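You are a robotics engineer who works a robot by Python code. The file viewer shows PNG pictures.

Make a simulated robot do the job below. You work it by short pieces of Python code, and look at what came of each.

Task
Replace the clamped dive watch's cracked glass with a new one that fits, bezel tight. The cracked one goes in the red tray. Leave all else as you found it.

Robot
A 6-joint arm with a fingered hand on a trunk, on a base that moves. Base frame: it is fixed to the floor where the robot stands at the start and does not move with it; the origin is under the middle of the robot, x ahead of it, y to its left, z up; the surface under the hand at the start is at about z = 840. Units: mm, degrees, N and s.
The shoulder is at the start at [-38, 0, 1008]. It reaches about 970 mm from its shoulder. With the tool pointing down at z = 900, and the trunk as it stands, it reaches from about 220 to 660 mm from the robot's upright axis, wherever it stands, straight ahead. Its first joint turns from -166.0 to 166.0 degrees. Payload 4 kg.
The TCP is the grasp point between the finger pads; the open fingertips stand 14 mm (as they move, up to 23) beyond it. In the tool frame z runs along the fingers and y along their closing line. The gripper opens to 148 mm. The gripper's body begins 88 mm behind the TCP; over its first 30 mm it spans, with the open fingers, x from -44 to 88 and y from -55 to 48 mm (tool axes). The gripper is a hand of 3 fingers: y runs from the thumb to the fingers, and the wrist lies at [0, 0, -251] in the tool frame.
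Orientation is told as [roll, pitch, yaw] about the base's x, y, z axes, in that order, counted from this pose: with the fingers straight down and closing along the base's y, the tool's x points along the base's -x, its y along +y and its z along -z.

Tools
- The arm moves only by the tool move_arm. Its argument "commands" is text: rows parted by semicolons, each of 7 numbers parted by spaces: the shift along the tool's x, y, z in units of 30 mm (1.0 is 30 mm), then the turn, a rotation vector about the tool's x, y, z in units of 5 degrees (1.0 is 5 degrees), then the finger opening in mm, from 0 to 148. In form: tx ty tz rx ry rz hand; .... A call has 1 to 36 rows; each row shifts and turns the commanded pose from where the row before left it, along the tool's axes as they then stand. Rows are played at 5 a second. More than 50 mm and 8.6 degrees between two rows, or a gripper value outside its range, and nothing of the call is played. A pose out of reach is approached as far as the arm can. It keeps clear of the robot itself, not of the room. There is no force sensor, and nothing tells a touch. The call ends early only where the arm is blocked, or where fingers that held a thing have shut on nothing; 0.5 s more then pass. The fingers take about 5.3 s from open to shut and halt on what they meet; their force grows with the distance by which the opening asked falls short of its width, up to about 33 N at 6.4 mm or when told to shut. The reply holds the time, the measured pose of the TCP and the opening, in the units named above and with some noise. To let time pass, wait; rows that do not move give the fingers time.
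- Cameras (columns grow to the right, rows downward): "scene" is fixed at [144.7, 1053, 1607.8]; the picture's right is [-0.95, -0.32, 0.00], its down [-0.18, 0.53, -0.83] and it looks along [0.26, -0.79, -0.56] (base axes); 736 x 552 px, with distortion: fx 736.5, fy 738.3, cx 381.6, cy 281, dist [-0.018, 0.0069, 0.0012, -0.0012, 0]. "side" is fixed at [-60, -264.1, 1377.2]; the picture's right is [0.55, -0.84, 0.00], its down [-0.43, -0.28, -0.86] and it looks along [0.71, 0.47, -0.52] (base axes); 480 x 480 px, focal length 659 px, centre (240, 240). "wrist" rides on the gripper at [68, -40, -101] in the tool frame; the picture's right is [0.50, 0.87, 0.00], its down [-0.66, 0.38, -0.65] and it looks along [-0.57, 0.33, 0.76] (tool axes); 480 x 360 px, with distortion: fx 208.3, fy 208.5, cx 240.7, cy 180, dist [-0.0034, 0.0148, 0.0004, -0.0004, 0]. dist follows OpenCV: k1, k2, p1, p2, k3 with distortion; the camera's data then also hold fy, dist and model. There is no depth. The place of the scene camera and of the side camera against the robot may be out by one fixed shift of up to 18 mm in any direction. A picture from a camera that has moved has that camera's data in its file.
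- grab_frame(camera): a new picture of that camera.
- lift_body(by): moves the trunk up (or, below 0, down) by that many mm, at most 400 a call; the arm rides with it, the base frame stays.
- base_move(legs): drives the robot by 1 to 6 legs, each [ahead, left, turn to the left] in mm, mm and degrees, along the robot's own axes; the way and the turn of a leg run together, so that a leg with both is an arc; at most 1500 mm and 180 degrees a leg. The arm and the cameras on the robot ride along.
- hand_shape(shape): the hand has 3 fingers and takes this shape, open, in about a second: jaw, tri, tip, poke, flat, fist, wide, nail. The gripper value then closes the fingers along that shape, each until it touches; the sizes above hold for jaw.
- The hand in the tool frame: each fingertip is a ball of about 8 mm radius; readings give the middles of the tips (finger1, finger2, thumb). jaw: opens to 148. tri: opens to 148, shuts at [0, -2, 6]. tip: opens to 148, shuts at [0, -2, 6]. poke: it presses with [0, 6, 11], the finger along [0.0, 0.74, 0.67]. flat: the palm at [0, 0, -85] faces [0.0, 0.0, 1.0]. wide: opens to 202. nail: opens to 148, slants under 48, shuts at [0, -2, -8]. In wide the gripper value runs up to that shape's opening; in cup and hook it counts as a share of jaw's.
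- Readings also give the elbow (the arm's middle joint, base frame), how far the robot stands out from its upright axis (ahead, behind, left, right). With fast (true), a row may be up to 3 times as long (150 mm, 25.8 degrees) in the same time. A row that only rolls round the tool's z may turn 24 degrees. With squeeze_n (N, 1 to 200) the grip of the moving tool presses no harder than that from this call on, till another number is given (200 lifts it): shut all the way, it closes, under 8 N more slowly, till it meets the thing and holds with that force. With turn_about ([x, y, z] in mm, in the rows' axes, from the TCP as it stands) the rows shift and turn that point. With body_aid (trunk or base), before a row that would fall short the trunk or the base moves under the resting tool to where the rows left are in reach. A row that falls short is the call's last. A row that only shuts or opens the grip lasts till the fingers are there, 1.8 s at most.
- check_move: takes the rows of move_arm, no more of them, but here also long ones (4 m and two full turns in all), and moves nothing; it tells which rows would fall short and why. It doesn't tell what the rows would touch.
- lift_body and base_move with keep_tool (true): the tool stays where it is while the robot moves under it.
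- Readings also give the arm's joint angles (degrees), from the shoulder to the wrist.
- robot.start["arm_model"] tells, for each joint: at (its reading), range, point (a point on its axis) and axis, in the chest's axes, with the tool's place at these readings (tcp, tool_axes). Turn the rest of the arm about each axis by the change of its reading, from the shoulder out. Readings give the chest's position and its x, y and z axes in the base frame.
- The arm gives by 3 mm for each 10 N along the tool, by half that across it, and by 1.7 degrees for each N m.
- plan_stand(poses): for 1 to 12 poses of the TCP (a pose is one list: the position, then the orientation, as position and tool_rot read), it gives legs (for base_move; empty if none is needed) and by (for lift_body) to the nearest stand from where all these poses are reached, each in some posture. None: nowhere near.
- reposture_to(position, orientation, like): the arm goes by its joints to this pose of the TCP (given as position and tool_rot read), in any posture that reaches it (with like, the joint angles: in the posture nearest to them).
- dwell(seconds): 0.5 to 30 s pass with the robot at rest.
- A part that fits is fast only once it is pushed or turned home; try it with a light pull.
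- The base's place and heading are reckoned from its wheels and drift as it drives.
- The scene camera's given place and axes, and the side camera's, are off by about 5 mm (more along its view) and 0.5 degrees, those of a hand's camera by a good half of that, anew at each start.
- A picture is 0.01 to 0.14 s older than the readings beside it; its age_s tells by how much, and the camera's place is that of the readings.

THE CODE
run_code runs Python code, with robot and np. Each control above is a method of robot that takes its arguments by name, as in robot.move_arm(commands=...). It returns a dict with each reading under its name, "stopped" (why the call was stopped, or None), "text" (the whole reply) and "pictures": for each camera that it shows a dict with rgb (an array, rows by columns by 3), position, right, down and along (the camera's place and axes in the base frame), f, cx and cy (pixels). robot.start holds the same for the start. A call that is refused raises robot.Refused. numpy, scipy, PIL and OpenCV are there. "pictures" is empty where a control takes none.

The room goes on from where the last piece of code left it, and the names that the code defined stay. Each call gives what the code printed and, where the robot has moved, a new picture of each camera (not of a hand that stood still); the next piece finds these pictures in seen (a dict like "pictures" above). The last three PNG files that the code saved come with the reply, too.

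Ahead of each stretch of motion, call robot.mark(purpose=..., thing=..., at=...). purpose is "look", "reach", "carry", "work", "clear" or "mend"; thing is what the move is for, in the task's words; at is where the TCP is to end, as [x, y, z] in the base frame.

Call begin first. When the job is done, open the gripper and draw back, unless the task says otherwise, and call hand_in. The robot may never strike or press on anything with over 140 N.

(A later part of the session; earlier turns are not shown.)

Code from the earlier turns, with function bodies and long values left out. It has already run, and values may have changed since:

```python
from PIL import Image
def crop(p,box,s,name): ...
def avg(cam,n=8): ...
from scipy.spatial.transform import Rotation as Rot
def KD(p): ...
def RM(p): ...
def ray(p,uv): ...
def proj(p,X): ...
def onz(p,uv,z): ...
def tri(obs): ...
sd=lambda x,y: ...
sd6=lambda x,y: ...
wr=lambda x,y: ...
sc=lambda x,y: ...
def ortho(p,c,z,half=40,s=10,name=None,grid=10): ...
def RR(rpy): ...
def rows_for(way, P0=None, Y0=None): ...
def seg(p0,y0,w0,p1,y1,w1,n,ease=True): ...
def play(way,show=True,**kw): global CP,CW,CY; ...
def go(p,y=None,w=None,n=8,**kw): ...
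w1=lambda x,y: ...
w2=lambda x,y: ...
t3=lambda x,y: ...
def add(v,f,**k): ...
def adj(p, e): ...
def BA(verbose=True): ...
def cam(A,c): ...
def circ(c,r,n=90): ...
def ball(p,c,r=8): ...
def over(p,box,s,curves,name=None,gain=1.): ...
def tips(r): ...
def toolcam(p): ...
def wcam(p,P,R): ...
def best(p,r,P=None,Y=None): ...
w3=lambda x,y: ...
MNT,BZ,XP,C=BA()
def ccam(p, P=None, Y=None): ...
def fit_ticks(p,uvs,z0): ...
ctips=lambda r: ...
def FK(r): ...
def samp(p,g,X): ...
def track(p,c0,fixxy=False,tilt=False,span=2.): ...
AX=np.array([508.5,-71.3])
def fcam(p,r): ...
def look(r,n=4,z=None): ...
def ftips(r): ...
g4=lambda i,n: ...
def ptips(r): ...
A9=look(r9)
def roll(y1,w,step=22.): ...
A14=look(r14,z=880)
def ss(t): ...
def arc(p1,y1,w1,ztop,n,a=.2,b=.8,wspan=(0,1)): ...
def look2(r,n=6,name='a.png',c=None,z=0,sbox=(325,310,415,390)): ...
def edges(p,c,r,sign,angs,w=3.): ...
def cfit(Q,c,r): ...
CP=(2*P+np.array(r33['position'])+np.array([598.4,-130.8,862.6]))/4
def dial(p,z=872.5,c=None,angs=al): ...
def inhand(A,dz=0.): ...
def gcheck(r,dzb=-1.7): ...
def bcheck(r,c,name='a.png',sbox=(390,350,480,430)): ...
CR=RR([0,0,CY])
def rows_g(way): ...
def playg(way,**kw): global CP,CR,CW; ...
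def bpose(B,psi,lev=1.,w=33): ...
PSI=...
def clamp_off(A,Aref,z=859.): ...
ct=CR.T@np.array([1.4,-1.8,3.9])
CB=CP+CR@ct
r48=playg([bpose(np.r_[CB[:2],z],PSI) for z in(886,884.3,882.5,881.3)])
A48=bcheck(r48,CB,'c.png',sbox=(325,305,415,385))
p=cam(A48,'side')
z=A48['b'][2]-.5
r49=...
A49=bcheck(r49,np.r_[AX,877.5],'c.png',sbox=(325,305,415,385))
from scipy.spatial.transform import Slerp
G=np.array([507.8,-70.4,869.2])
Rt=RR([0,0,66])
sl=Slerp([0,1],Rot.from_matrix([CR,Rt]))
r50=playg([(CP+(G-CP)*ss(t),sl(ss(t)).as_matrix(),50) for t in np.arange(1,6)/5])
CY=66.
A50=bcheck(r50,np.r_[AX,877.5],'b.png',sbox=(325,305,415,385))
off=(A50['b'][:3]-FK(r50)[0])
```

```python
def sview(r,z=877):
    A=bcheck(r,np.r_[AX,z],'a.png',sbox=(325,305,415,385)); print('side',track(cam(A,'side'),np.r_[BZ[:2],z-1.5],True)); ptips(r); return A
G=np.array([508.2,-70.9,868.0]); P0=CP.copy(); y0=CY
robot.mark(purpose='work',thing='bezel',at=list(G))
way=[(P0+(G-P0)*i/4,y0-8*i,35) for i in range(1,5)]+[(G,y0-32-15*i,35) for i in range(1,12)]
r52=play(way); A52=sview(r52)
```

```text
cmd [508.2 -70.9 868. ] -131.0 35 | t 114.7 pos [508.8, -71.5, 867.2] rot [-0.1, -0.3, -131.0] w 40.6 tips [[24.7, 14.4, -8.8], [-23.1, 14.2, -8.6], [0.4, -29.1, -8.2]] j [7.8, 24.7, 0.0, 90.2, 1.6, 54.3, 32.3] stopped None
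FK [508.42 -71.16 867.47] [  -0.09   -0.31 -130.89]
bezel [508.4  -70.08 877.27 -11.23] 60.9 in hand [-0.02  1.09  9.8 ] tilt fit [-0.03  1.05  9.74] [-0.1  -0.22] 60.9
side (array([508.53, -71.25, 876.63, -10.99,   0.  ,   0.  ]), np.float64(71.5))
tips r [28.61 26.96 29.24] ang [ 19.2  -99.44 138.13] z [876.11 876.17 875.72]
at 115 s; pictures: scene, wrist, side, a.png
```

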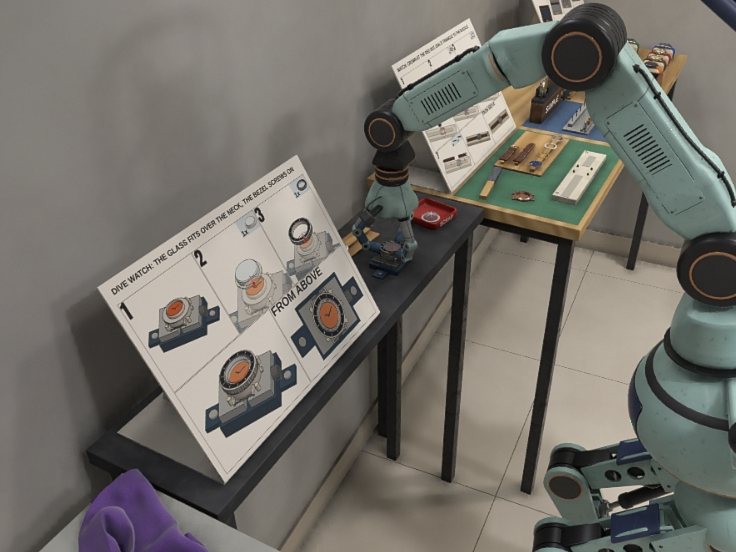

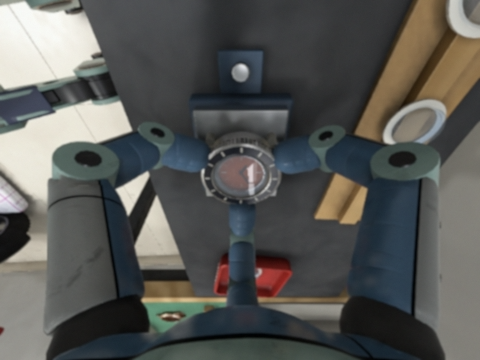

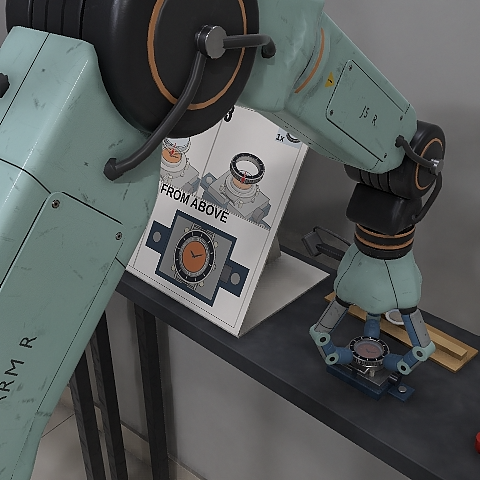

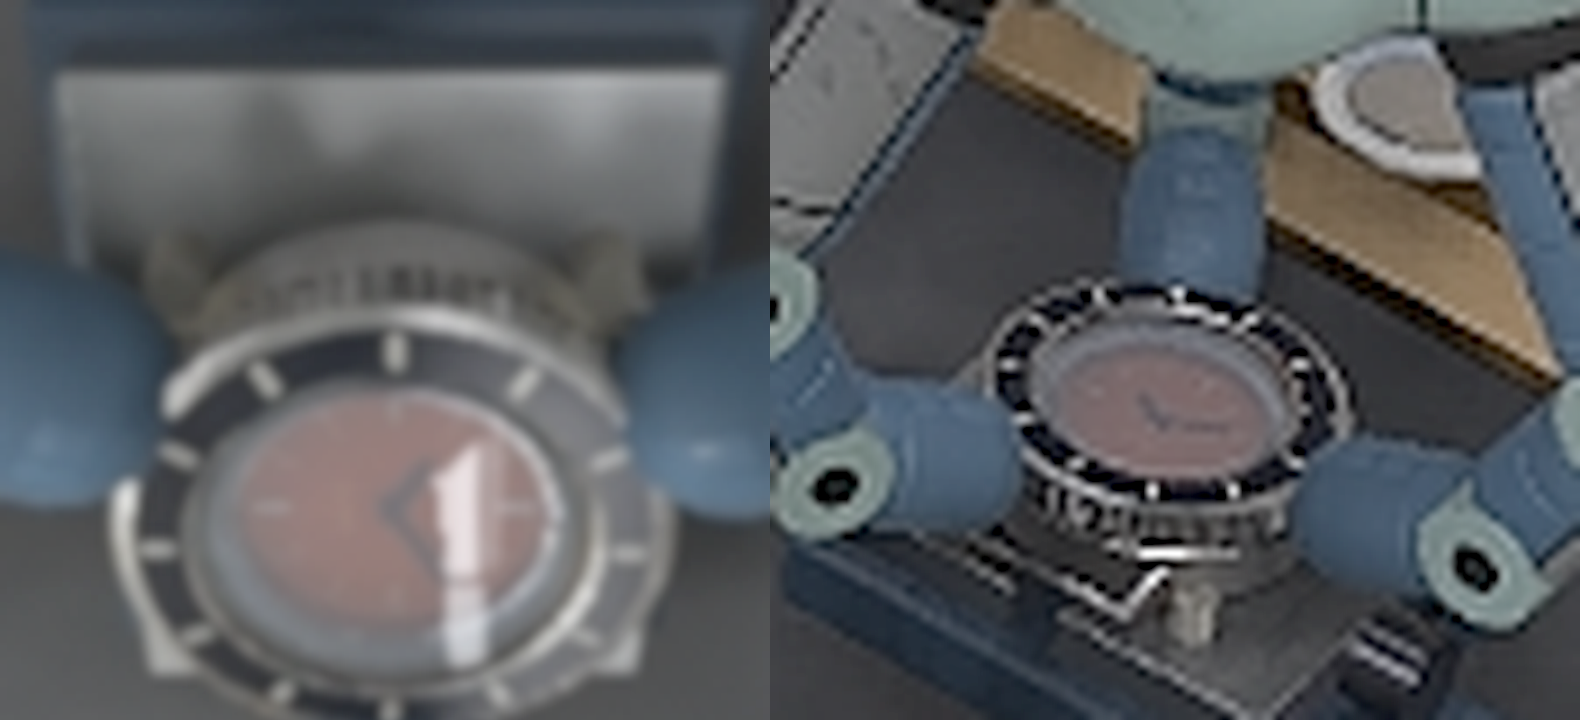

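```python
robot.mark(purpose='work',thing='bezel',at=list(CP))
r53=play(roll(-260,35,15)); A53=sview(r53)
def regrip(G,y1,sq):
    robot.mark(purpose='reach',thing='bezel',at=list(G))
    y0=CY; n=int(np.ceil((y1-y0-16)/22)); Gh=G+[0,0,1.2]
    way=[(CP.copy(),CY,48),(Gh,y0+8,51)]+[(Gh,y0+8+(y1-y0-16)*i/n,51) for i in range(1,n+1)]+[(G,y1,51),(G,y1,35),(G,y1,35)]
    return play(way,squeeze_n=sq)
r54=regrip(np.array([508.2,-70.8,869.3]),66,12); A54=sview(r54)
```

```text
cmd [508.2 -70.9 868. ] -260.0 35 | t 117.0 pos [508.8, -70.8, 866.8] rot [0.3, -0.2, 99.9] w 40.8 tips [[24.7, 14.4, -8.8], [-24.4, 14.5, -8.4], [0.4, -29.1, -8.2]] j [7.9, 24.7, 0.0, 90.2, 1.8, 54.4, 161.4] stopped None
FK [507.52 -71.37 867.63] [ 0.33 -0.04 99.8 ]
bezel [507.72 -71.19 877.18   8.01] 86.2 in hand [0.2  0.19 9.55] tilt fit [0.16 0.22 9.55] [0.14 0.34] 86.3
side (array([508.53, -71.25, 876.47,   8.01,   0.  ,   0.  ]), np.float64(76.2))
tips r [28.99 28.94 28.17] ang [-112.1   132.01    9.17] z [876.5  876.13 875.66]
cmd [508.2 -70.8 869.3] 66 35 | t 122.4 pos [507.4, -70.8, 868.1] rot [0.0, 0.3, 66.1] w 40.8 tips [[24.7, 14.4, -8.8], [-24.2, 13.9, -8.7], [0.4, -29.1, -8.2]] j [7.7, 24.5, 0.0, 90.4, 1.5, 54.1, -164.6] stopped None
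FK [507.92 -70.56 868.39] [-0.04  0.27 66.17]
bezel [507.98 -70.64 877.18   8.04] 70.1 in hand [ 0.06 -0.07  8.78] tilt fit [-0.04  0.48  8.13] [0.12 0.02] 70.1
side (array([508.53, -71.25, 876.33,   7.51,   0.  ,   0.  ]), np.float64(40.1))
tips r [28.61 28.75 28.27] ang [-146.     97.    -23.66] z [877.3  876.97 876.62]
at 122 s; pictures: scene, wrist, side, a.png
```

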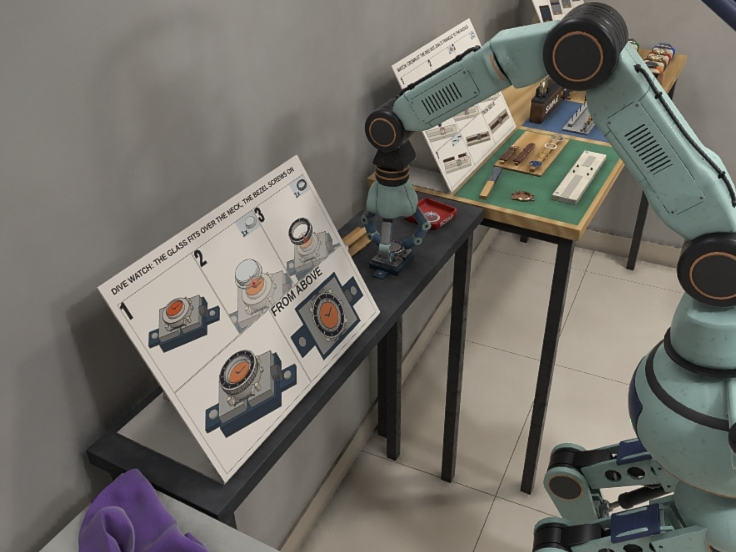

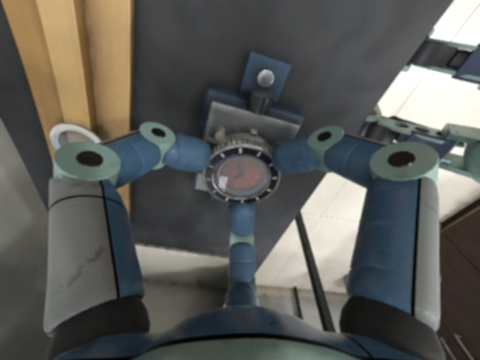

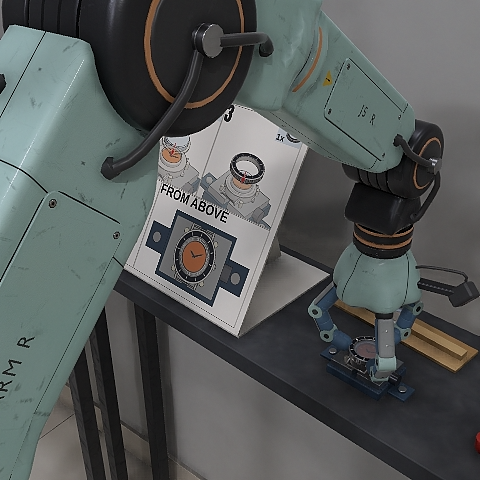

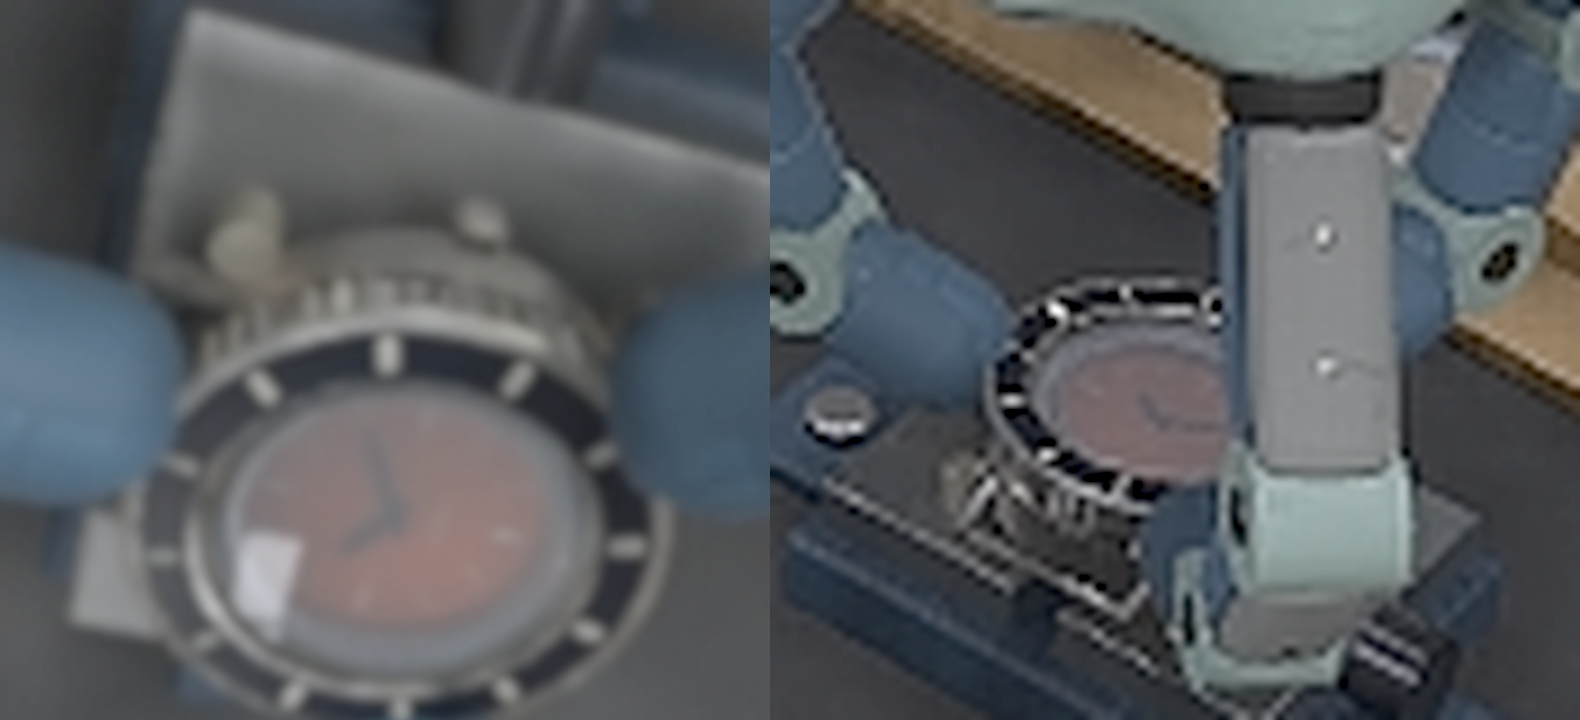

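```python
G=np.array([508.3,-70.9,868.1]); P0=CP.copy(); y0=CY
robot.mark(purpose='work',thing='bezel',at=list(G))
way=[(P0+(G-P0)*i/2,y0-8*i,35) for i in range(1,3)]+[(G,y0-16-15*i,35) for i in range(1,19)]
r55=play(way); A55=sview(r55); print('expected phase',(A54['b'][3]+CY-y0+15)%30-15)
```

```text
cmd [508.3 -70.9 868.1] -220 35 | t 126.8 pos [507.6, -72.8, 867.5] rot [0.1, -0.2, 140.1] w 39.8 tips [[22.2, 13.7, -8.3], [-25.0, 12.7, -8.0], [0.4, -29.1, -8.2]] j [8.0, 24.7, 0.0, 90.1, 2.0, 54.4, 120.9] stopped None
FK [508.41 -71.87 868.06] [  0.05  -0.24 140.08]
bezel [508.64 -70.8  876.8   -8.42] 79.4 in hand [0.23 1.07 8.75] tilt fit [0.29 1.01 8.84] [0.4  0.09] 79.7
side (array([508.53, -71.25, 875.86,  -8.42,   0.  ,   0.  ]), np.float64(64.8))
tips r [26.63 27.97 28.62] ang [-72.12 168.22  48.62] z [876.28 876.17 876.23]
expected phase -7.963835949970132
at 127 s; pictures: scene, wrist, side, a.png
```

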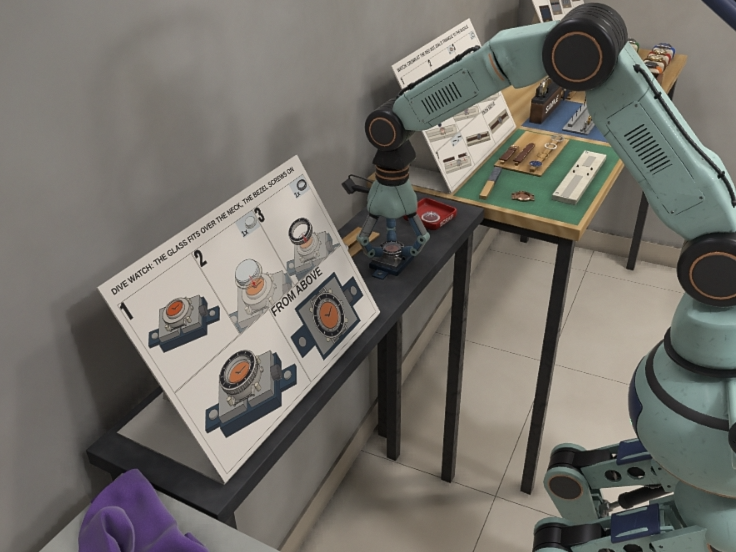

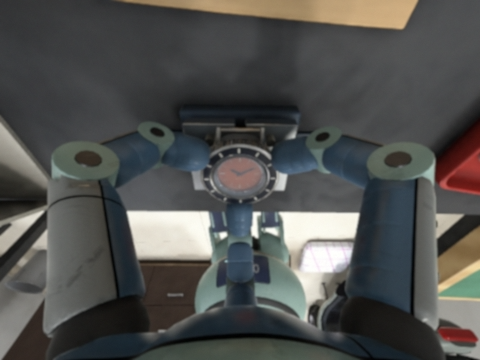

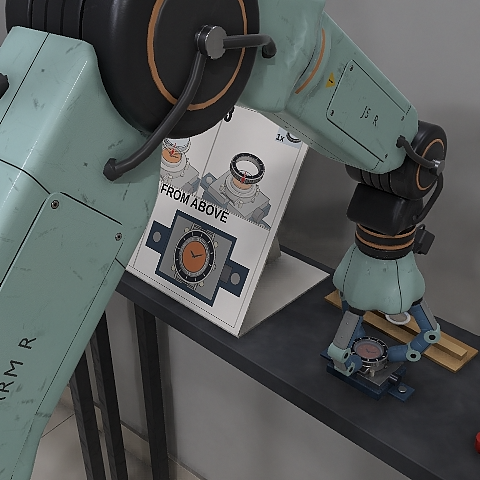

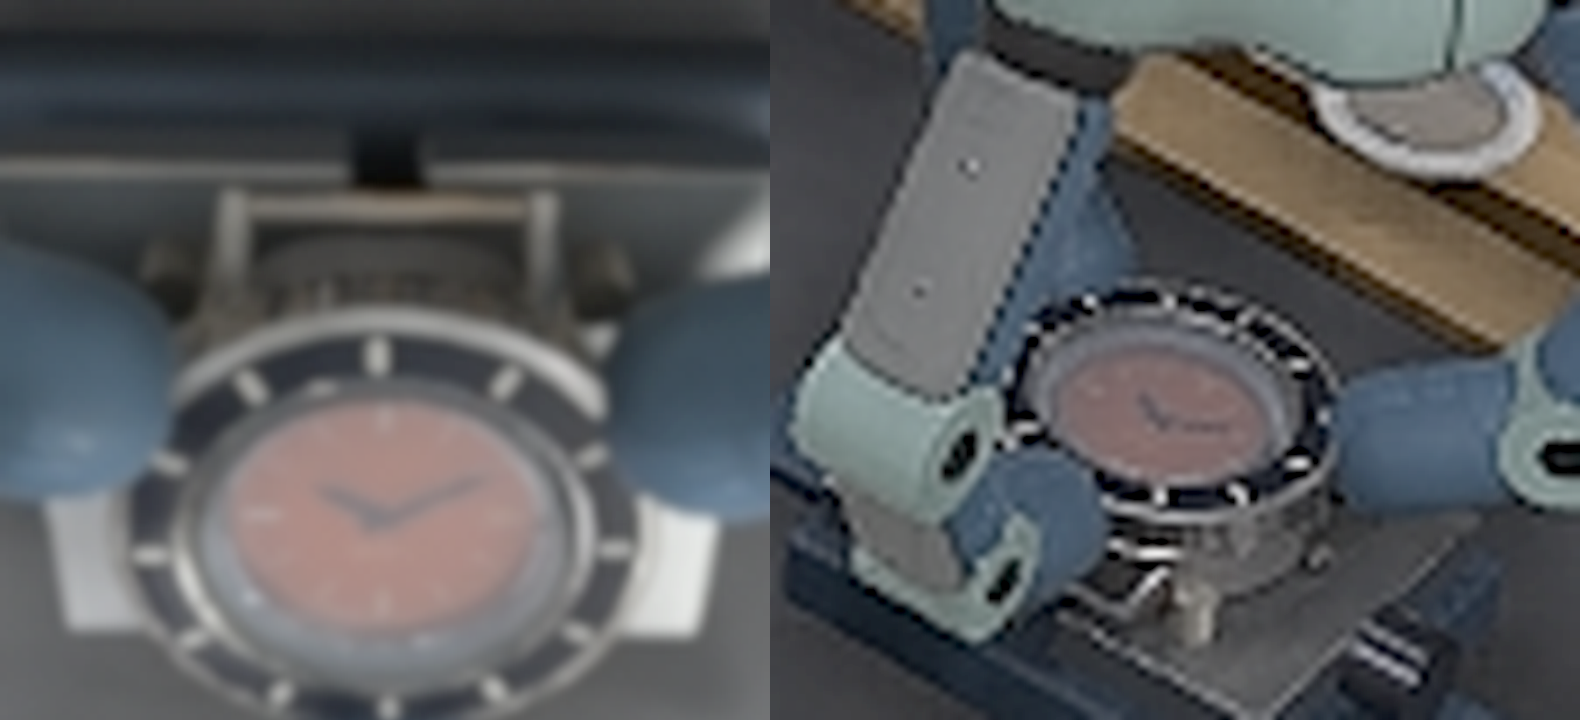

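```python
def turn(dy,step,Aprev,**kw):
    y0=CY; robot.mark(purpose='work',thing='bezel',at=list(CP)); r=play(roll(CY+dy,35,step),**kw); A=sview(r,876.5)
    print('phase',A['b'][3],'expected if following',(Aprev['b'][3]+dy+15)%30-15,'wrist lag',(FK(r)[1][2]-CY+180)%360-180); return A
A56=turn(-42,14,A55)
r57=regrip(np.array([508.2,-70.8,869.0]),-50,18); A57=sview(r57)
A58=turn(-50,10,A57)
```

```text
cmd [508.3 -70.9 868.1] -262.0 35 | t 127.9 pos [507.3, -70.8, 867.1] rot [0.2, 0.2, 97.9] w 40.0 tips [[23.6, 13.6, -8.0], [-25.0, 12.7, -8.0], [0.4, -29.1, -8.2]] j [7.8, 24.5, 0.0, 90.4, 1.6, 54.1, 163.5] stopped None
FK [507.85 -71.29 868.47] [ 0.08  0.19 97.91]
bezel [507.88 -70.3  876.09   9.99] 80.3 in hand [0.03 0.99 7.62] tilt fit [0.27 0.65 8.11] [0.54 0.45] 80.9
side (array([508.53, -71.25, 875.55,   9.98,   0.  ,   0.  ]), np.float64(82.7))
tips r [27.45 28.44 28.47] ang [-113.3   125.86    7.35] z [876.56 876.4  876.63]
phase 9.989558951185582 expected if following 9.575258453081474 wrist lag -0.08779463784173913
cmd [508.2 -70.8 869. ] -50 35 | t 132.1 pos [508.6, -70.6, 867.8] rot [-0.2, -0.1, -49.6] w 39.9 tips [[24.1, 15.2, -8.7], [-22.8, 13.0, -9.0], [0.4, -29.1, -8.2]] j [7.7, 24.6, 0.0, 90.1, 1.6, 54.3, -48.7] stopped None
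FK [509.54 -70.21 868.88] [ -0.18  -0.09 -49.78]
bezel [508.7  -69.71 876.21   9.9 ] 74.8 in hand [-0.84  0.5   7.34] tilt fit [-0.69  0.43  7.21] [-0.12 -0.67] 75.2
side (array([508.53, -71.25, 875.7 ,  10.46,   0.  ,   0.  ]), np.float64(46.1))
tips r [29.48 26.89 27.58] ang [  95.65  -17.08 -140.97] z [877.49 877.87 877.17]
cmd [508.2 -70.8 869. ] -100.0 35 | t 133.6 pos [509.6, -70.8, 868.6] rot [-0.2, -0.2, -99.7] w 40.0 tips [[25.0, 13.8, -9.0], [-22.8, 13.0, -9.0], [0.4, -29.1, -8.2]] j [7.8, 24.6, 0.0, 90.1, 1.6, 54.4, 1.2] stopped None
FK [508.93 -71.46 868.88] [ -0.15  -0.2  -99.79]
bezel [508.63 -70.68 875.98  -7.75] 69.0 in hand [-0.29  0.78  7.1 ] tilt fit [-0.38  1.04  7.47] [-0.1   0.25] 69.0
side (array([508.53, -71.25, 875.48,  -7.76,   0.  ,   0.  ]), np.float64(56.5))
tips r [28.74 26.53 28.63] ang [ 50.43 -69.28 169.53] z [877.76 877.92 877.15]
phase -7.752697627700824 expected if following -10.102978168273339 wrist lag 0.20996594088367715
at 134 s; pictures: scene, wrist, side, a.png
```

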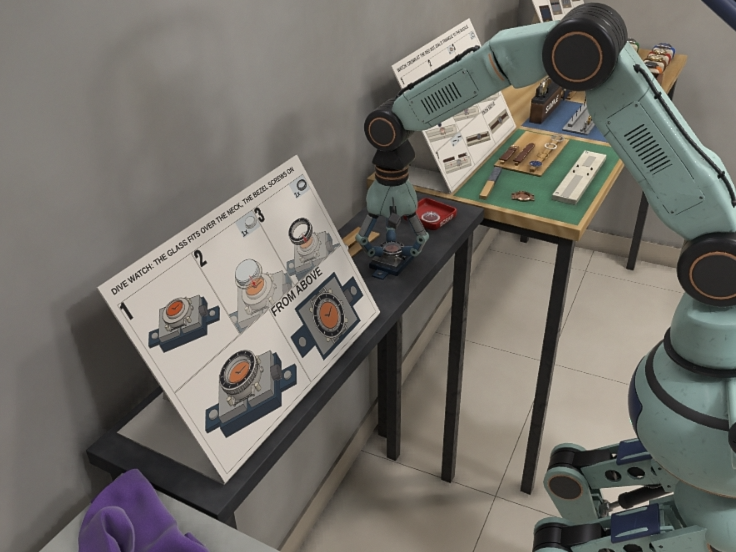

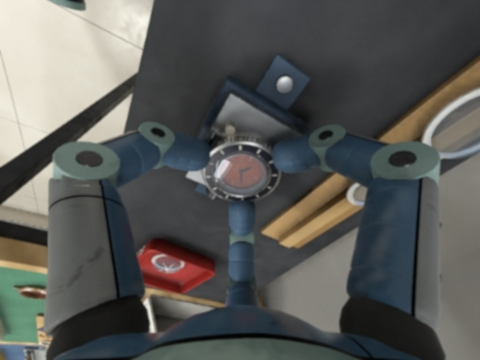

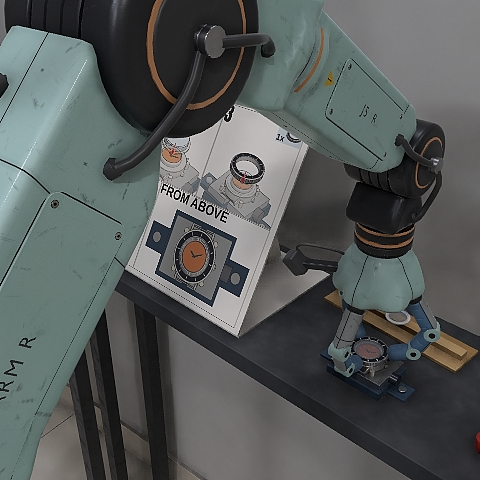

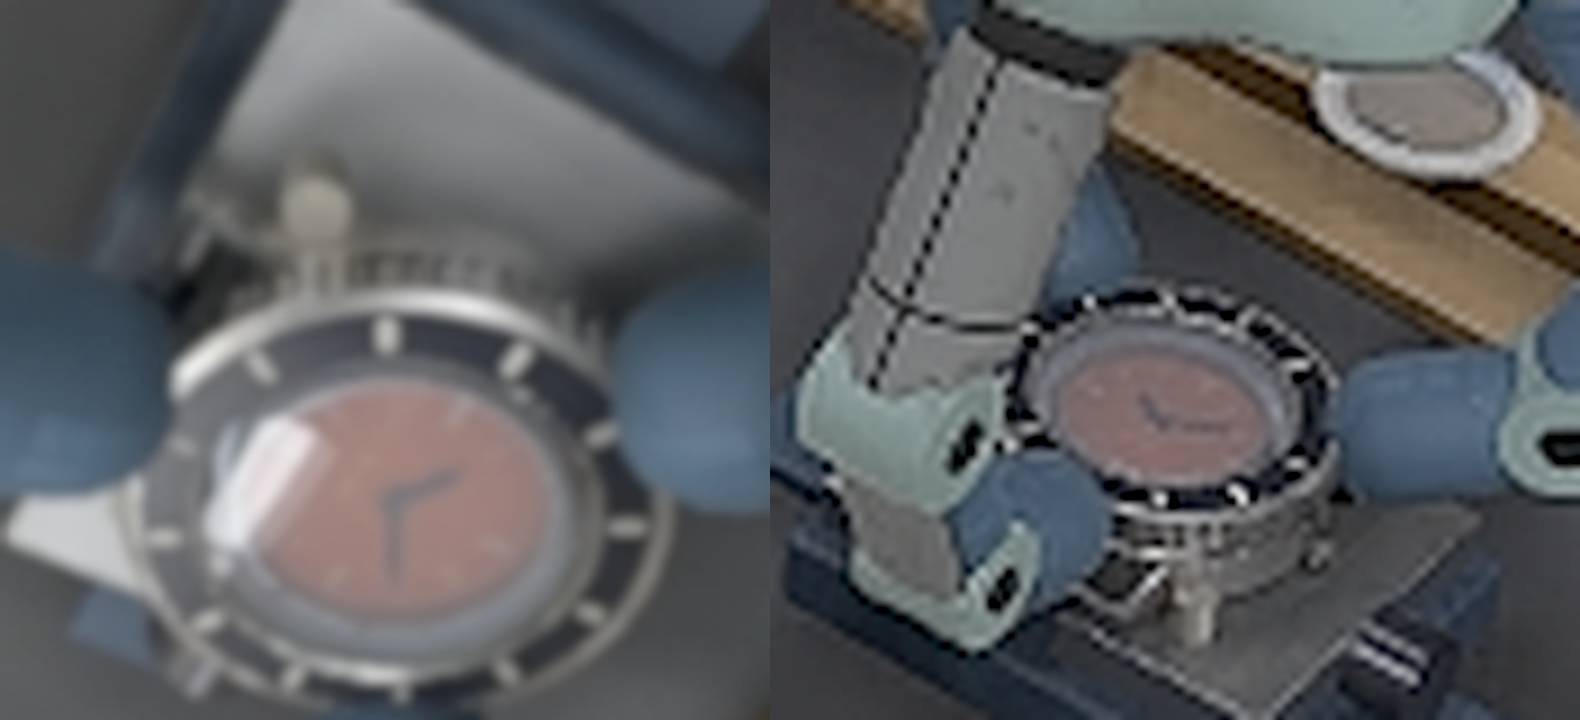

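```python
A59=turn(-20,5,A58)
```

```text
cmd [508.2 -70.8 869. ] -120.0 35 | t 134.9 pos [509.5, -71.2, 868.8] rot [0.0, 0.0, -119.7] w 40.0 tips [[23.8, 14.3, -9.5], [-22.8, 13.0, -9.0], [0.4, -29.1, -8.2]] j [7.9, 24.6, 0.0, 90.1, 1.9, 54.3, 20.8] stopped None
FK [509.23 -71.22 869.03] [  -0.04    0.   -119.66]
bezel [508.85 -69.54 876.78   2.22] 62.8 in hand [-0.38  1.67  7.75] tilt fit [-0.35  1.65  7.69] [-0.62  0.32] 63.2
side (array([508.53, -71.25, 875.52,   2.01,   0.  ,   0.  ]), np.float64(67.4))
tips r [28.45 26.18 28.51] ang [ 28.76 -88.35 148.66] z [878.53 878.02 877.26]
phase 2.215982702759668 expected if following 2.247302372299174 wrist lag 0.3433689703177265
at 135 s; pictures: scene, wrist, side, a.png
```

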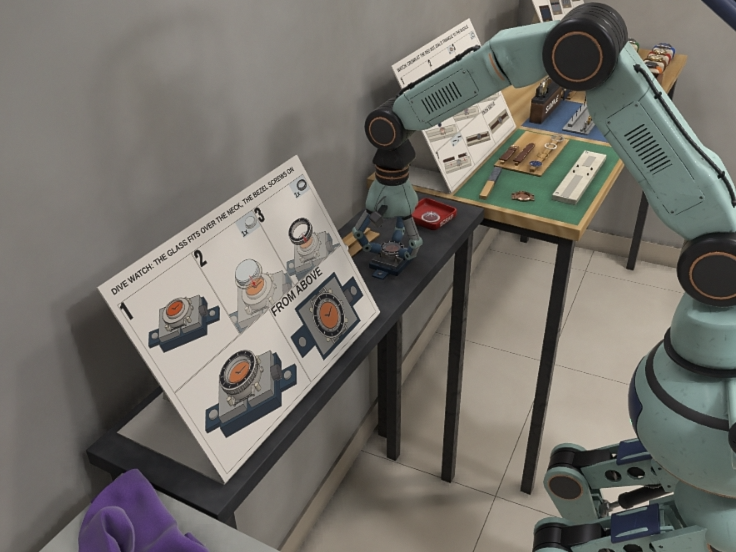

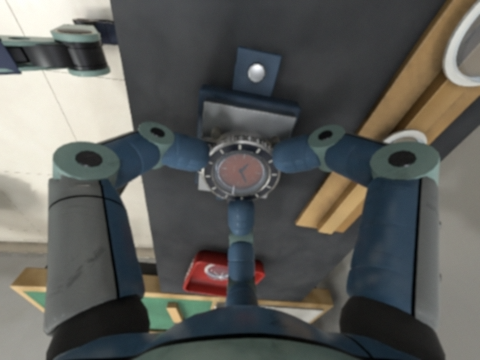

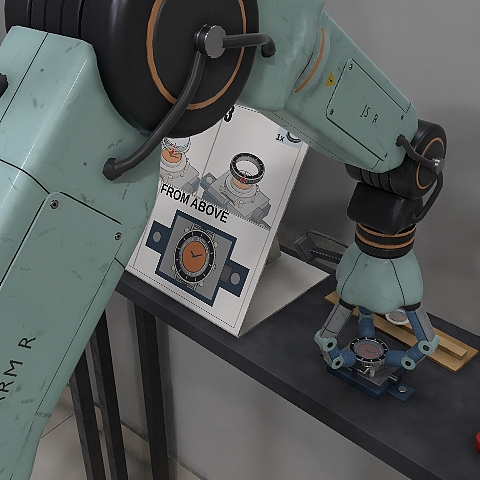

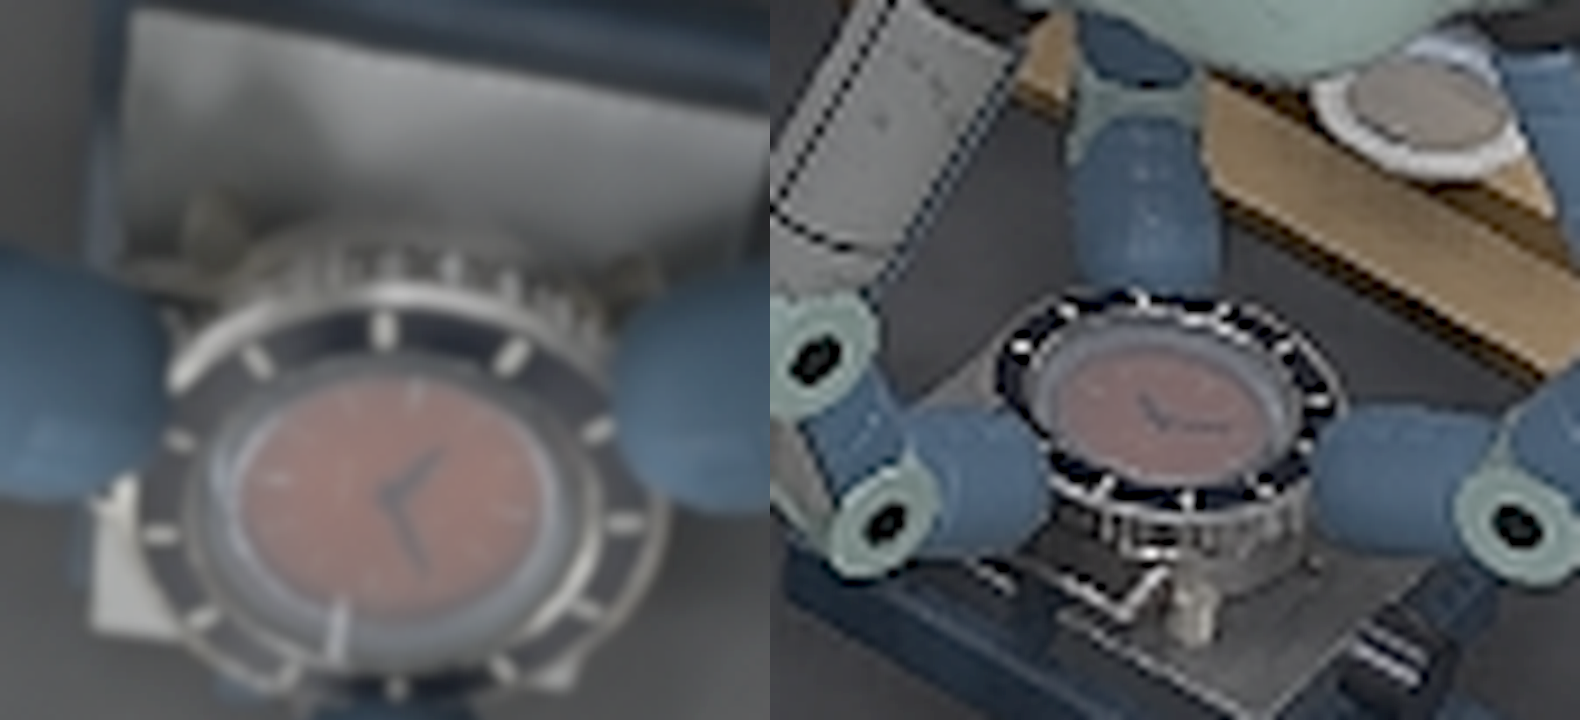

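```python
Ap=A59
for k in range(4):
    An=turn(-20,5,Ap); lag=(An['b'][3]-(Ap['b'][3]-20)+5)%30-5; print('lag',lag); Ap=An
    if lag>2.5 or An['r']['stopped']: break
A60=Ap
```

```text
cmd [508.2 -70.8 869. ] -140.0 35 | t 136.4 pos [508.6, -71.8, 868.5] rot [-0.1, -0.1, -139.5] w 39.7 tips [[24.4, 12.7, -8.2], [-22.8, 13.0, -9.0], [0.4, -29.1, -8.2]] j [7.9, 24.5, 0.0, 90.2, 1.8, 54.3, 40.7] stopped None
FK [508.81 -71.5  869.46] [   0.01   -0.07 -139.5 ]
bezel [508.92 -70.2  875.88  13.28] 60.6 in hand [0.11 1.3  6.42] tilt fit [0.19 1.45 6.62] [0.32 0.09] 60.6
side (array([508.53, -71.25, 875.42,  13.29,   0.  ,   0.  ]), np.float64(68.2))
tips r [27.77 26.32 28.75] ang [  12.46 -109.01  129.48] z [877.63 878.49 877.66]
phase 13.282290869560887 expected if following 12.215982702759668 wrist lag 0.5017469702467281
lag 1.066308166801221
cmd [508.2 -70.8 869. ] -160.0 35 | t 137.8 pos [508.5, -70.6, 869.6] rot [0.0, -0.2, -159.7] w 39.7 tips [[24.4, 12.7, -8.2], [-23.0, 14.2, -8.5], [0.4, -29.1, -8.2]] j [7.8, 24.5, 0.0, 90.2, 1.6, 54.6, 61.1] stopped None
FK [507.43 -71.34 869.33] [  -0.     -0.39 -159.69]
bezel [508.25 -70.64 875.38  -4.37] 43.2 in hand [0.81 0.7  6.05] tilt fit [0.6  0.63 5.84] [-1.06  0.45] 43.6
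side (array([508.53, -71.25, 875.52,  -4.21,   0.  ,   0.  ]), np.float64(62.3))
tips r [26.5  27.68 29.44] ang [  -7.5  -129.63  111.4 ] z [877.36 877.99 877.53]
phase -4.371461552261112 expected if following -6.717709130439113 wrist lag 0.31163136663997193
lag 2.3462475781780006
cmd [508.2 -70.8 869. ] -180.0 35 | t 139.4 pos [508.5, -70.6, 869.7] rot [0.1, -0.2, -179.0] w 39.7 tips [[24.4, 12.7, -8.2], [-23.0, 14.2, -8.5], [0.4, -29.1, -8.2]] j [7.9, 24.4, 0.0, 90.3, 1.7, 54.4, 80.2] stopped None
FK [507.52 -71.75 870.14] [   0.12   -0.14 -178.94]
bezel [508.24 -71.   876.14   7.51] 39.8 in hand [0.71 0.75 6.01] tilt fit [0.99 0.99 6.45] [-0.21  0.85] 40.0
side (array([508.53, -71.25, 875.19,   6.66,   0.  ,   0.  ]), np.float64(27.4))
tips r [26.86 28.07 28.69] ang [ -28.18 -147.56   92.19] z [878.3  878.72 878.28]
phase 7.508200993148383 expected if following 5.628538447738887 wrist lag 1.0598400582979934
lag 1.879662545409495
cmd [508.2 -70.8 869. ] -200.0 35 | t 140.6 pos [508.6, -71.6, 870.2] rot [0.4, -0.1, 161.1] w 39.7 tips [[23.1, 10.7, -9.9], [-23.0, 15.7, -9.3], [0.4, -29.1, -8.2]] j [7.8, 24.5, 0.0, 90.0, 1.4, 54.6, 100.4] stopped None
FK [508.7  -72.06 870.52] [  0.37  -0.07 161.14]
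bezel [508.13 -70.82 876.07  -5.25] 39.0 in hand [-0.58  1.24  5.55] tilt fit [-0.07  1.32  6.34] [ 0.5  -1.24] 39.6
side (array([508.53, -71.25, 875.55,  -5.53,   0.  ,   0.  ]), np.float64(38.5))
tips r [26.12 27.82 28.51] ang [ -44.48 -163.01   69.44] z [880.46 879.95 878.53]
phase -5.248391213935145 expected if following -12.491799006851618 wrist lag 1.1362604865887533
lag 7.243407792916473
at 141 s; pictures: scene, wrist, side, a.png
```

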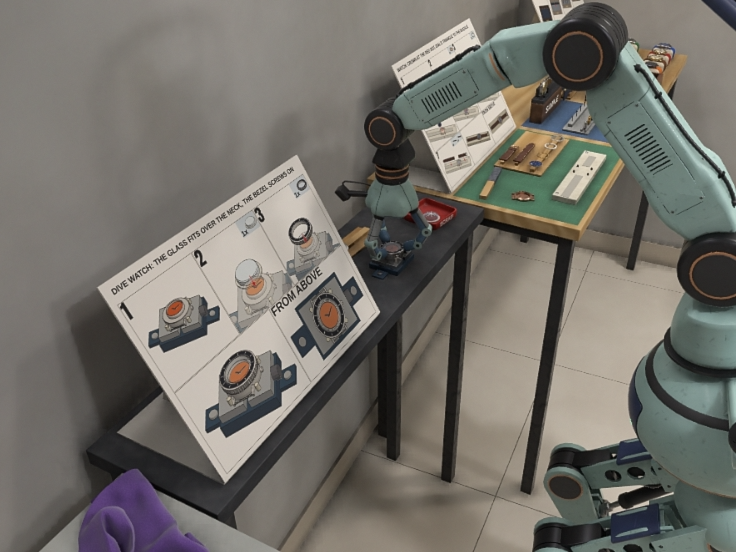

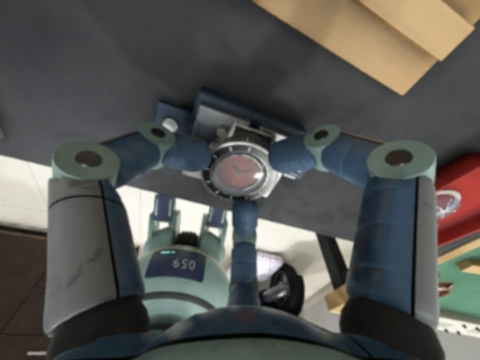

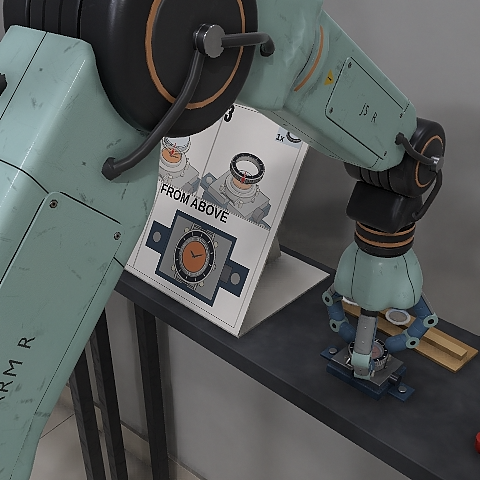

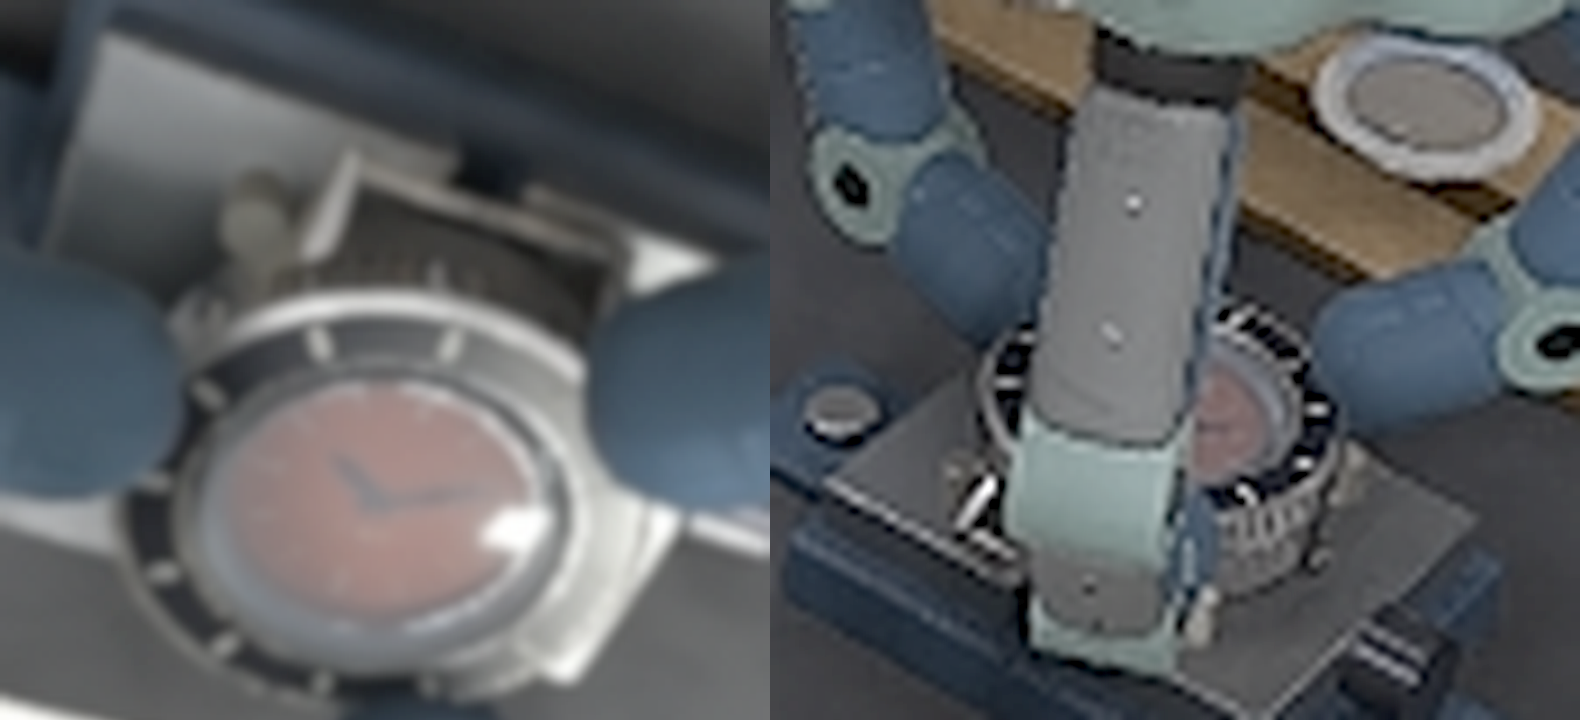

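```python
robot.mark(purpose='clear',thing='bezel',at=list(CP+[0,0,1.5]))
G=CP+[0,0,1.5]
r61=play([(G,CY,46),(G,CY,52),(G,CY,52)]); A61=sview(r61,876.5)
```

```text
cmd [508.2 -70.8 870.5] -200.0 52 | t 141.6 pos [507.9, -71.1, 870.8] rot [0.3, -0.1, 160.5] w 51.1 tips [[28.7, 16.5, -6.4], [-28.9, 17.6, -6.2], [0.1, -34.1, -6.1]] j [7.7, 24.3, 0.0, 90.2, 1.4, 54.5, 101.1] stopped None
FK [508.28 -70.9  871.31] [  0.35   0.03 160.54]
bezel [508.54 -70.5  876.77  -4.41] 47.5 in hand [0.26 0.4  5.46] tilt fit [0.49 0.45 5.86] [ 0.77 -0.06] 47.4
side (array([508.53, -71.25, 875.4 ,  -3.78,   0.  ,   0.  ]), np.float64(40.1))
tips r [32.63 33.96 34.44] ang [ -49.14 -168.93   70.95] z [877.82 877.6  877.2 ]
at 142 s; pictures: scene, wrist, side, a.png
```

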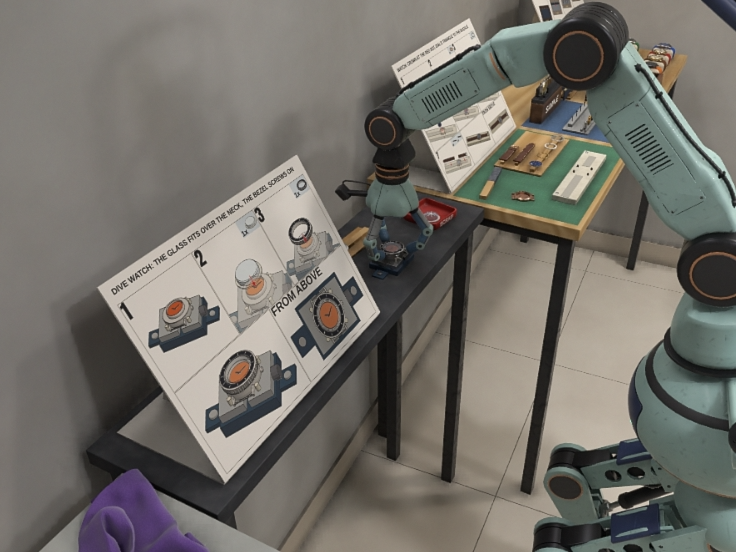

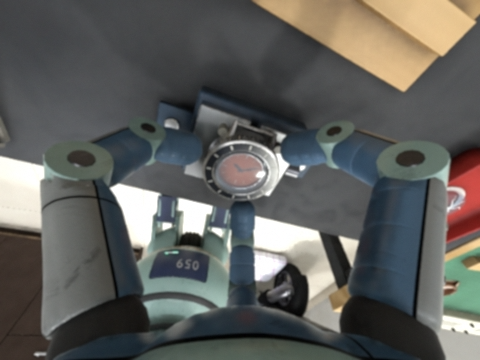

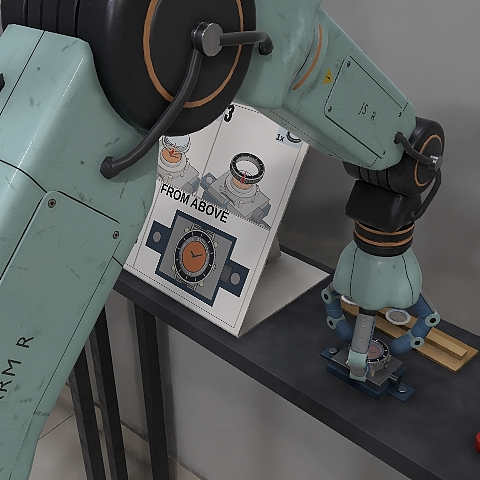

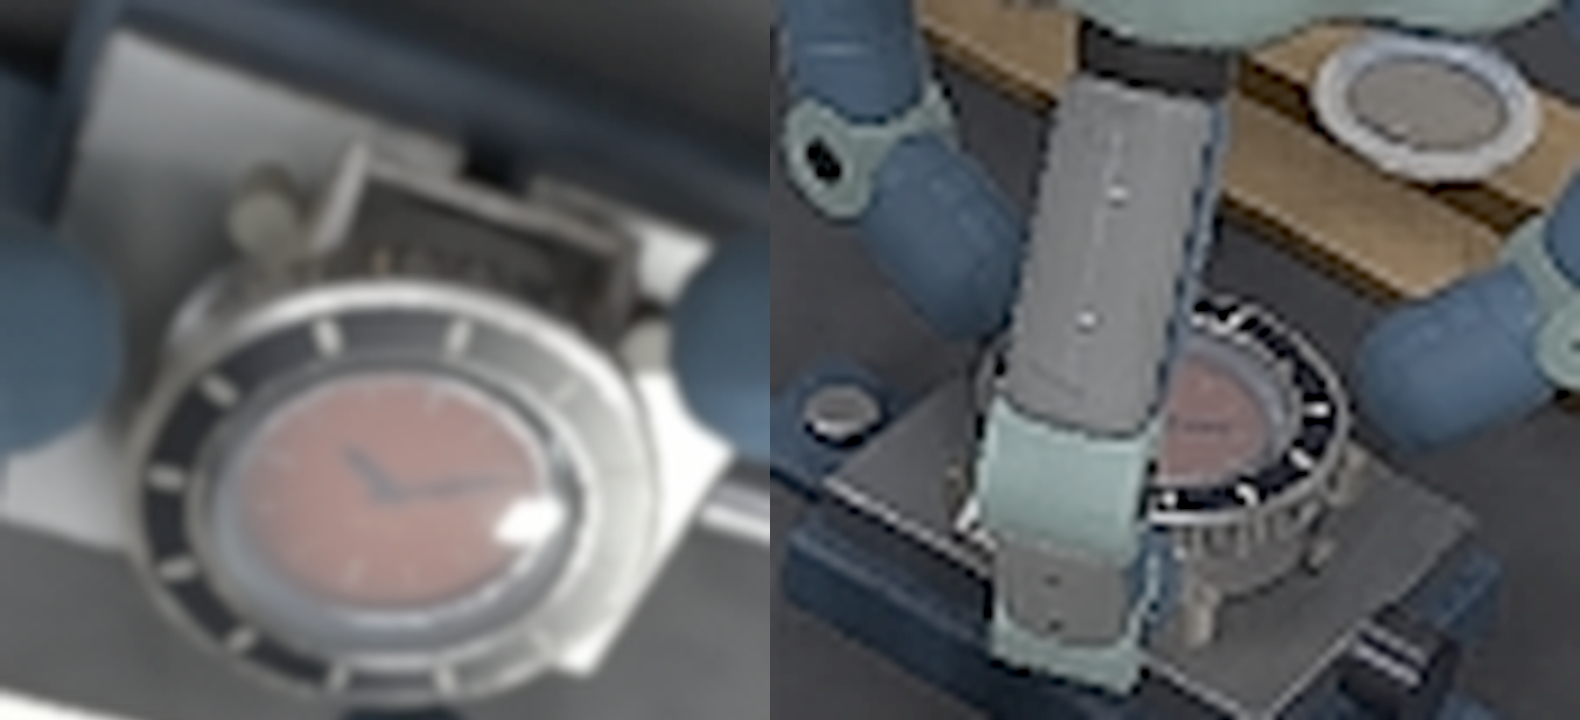

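```python
G=np.array([508.4,-70.6,868.3])
robot.mark(purpose='reach',thing='bezel',at=list(G))
r62=play([(G+[0,0,.8],CY,48),(G,CY,48),(G,CY,35),(G,CY,35)],squeeze_n=22); A62=sview(r62,876.5)
A63=turn(-12,4,A62)
```

```text
cmd [508.4 -70.6 868.3] -200.0 35 | t 142.7 pos [508.5, -70.8, 867.9] rot [0.3, -0.1, 160.5] w 39.2 tips [[24.0, 13.1, -8.3], [-23.4, 14.1, -8.5], [0.1, -29.0, -8.1]] j [7.7, 24.5, 0.0, 90.3, 1.4, 54.2, 101.1] stopped None
FK [508.46 -70.99 868.8 ] [  0.35   0.02 160.53]
bezel [508.46 -70.51 876.69  -4.53] 43.5 in hand [0.01 0.48 7.89] tilt fit [0.08 0.49 8.11] [0.54 0.13] 43.4
side (array([508.53, -71.25, 875.4 ,  -3.78,   0.  ,   0.  ]), np.float64(30.9))
tips r [27.06 27.28 29.33] ang [ -47.64 -169.15   70.62] z [877.19 877.38 876.72]
cmd [508.4 -70.6 868.3] -212.0 35 | t 143.8 pos [508.2, -70.6, 867.9] rot [0.5, -0.1, 148.9] w 38.8 tips [[25.1, 10.4, -8.5], [-22.3, 15.9, -7.6], [-0.6, -27.8, -8.3]] j [7.8, 24.5, 0.0, 90.3, 1.4, 54.2, 112.6] stopped None
FK [508.24 -71.73 868.96] [  0.36   0.12 148.94]
bezel [508.28 -71.54 876.21  -4.93] 68.2 in hand [0.03 0.19 7.25] tilt fit [0.19 0.28 7.44] [0.06 0.39] 68.2
side (array([508.53, -71.25, 875.33,  -5.47,   0.  ,   0.  ]), np.float64(41.1))
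tips r [27.33 27.67 27.36] ang [ -54.45 -174.82   60.23] z [877.57 876.61 877.08]
phase -4.925533702448476 expected if following 13.468265517974096 wrist lag 0.9385210679657803
at 144 s; pictures: scene, wrist, side, a.png
```

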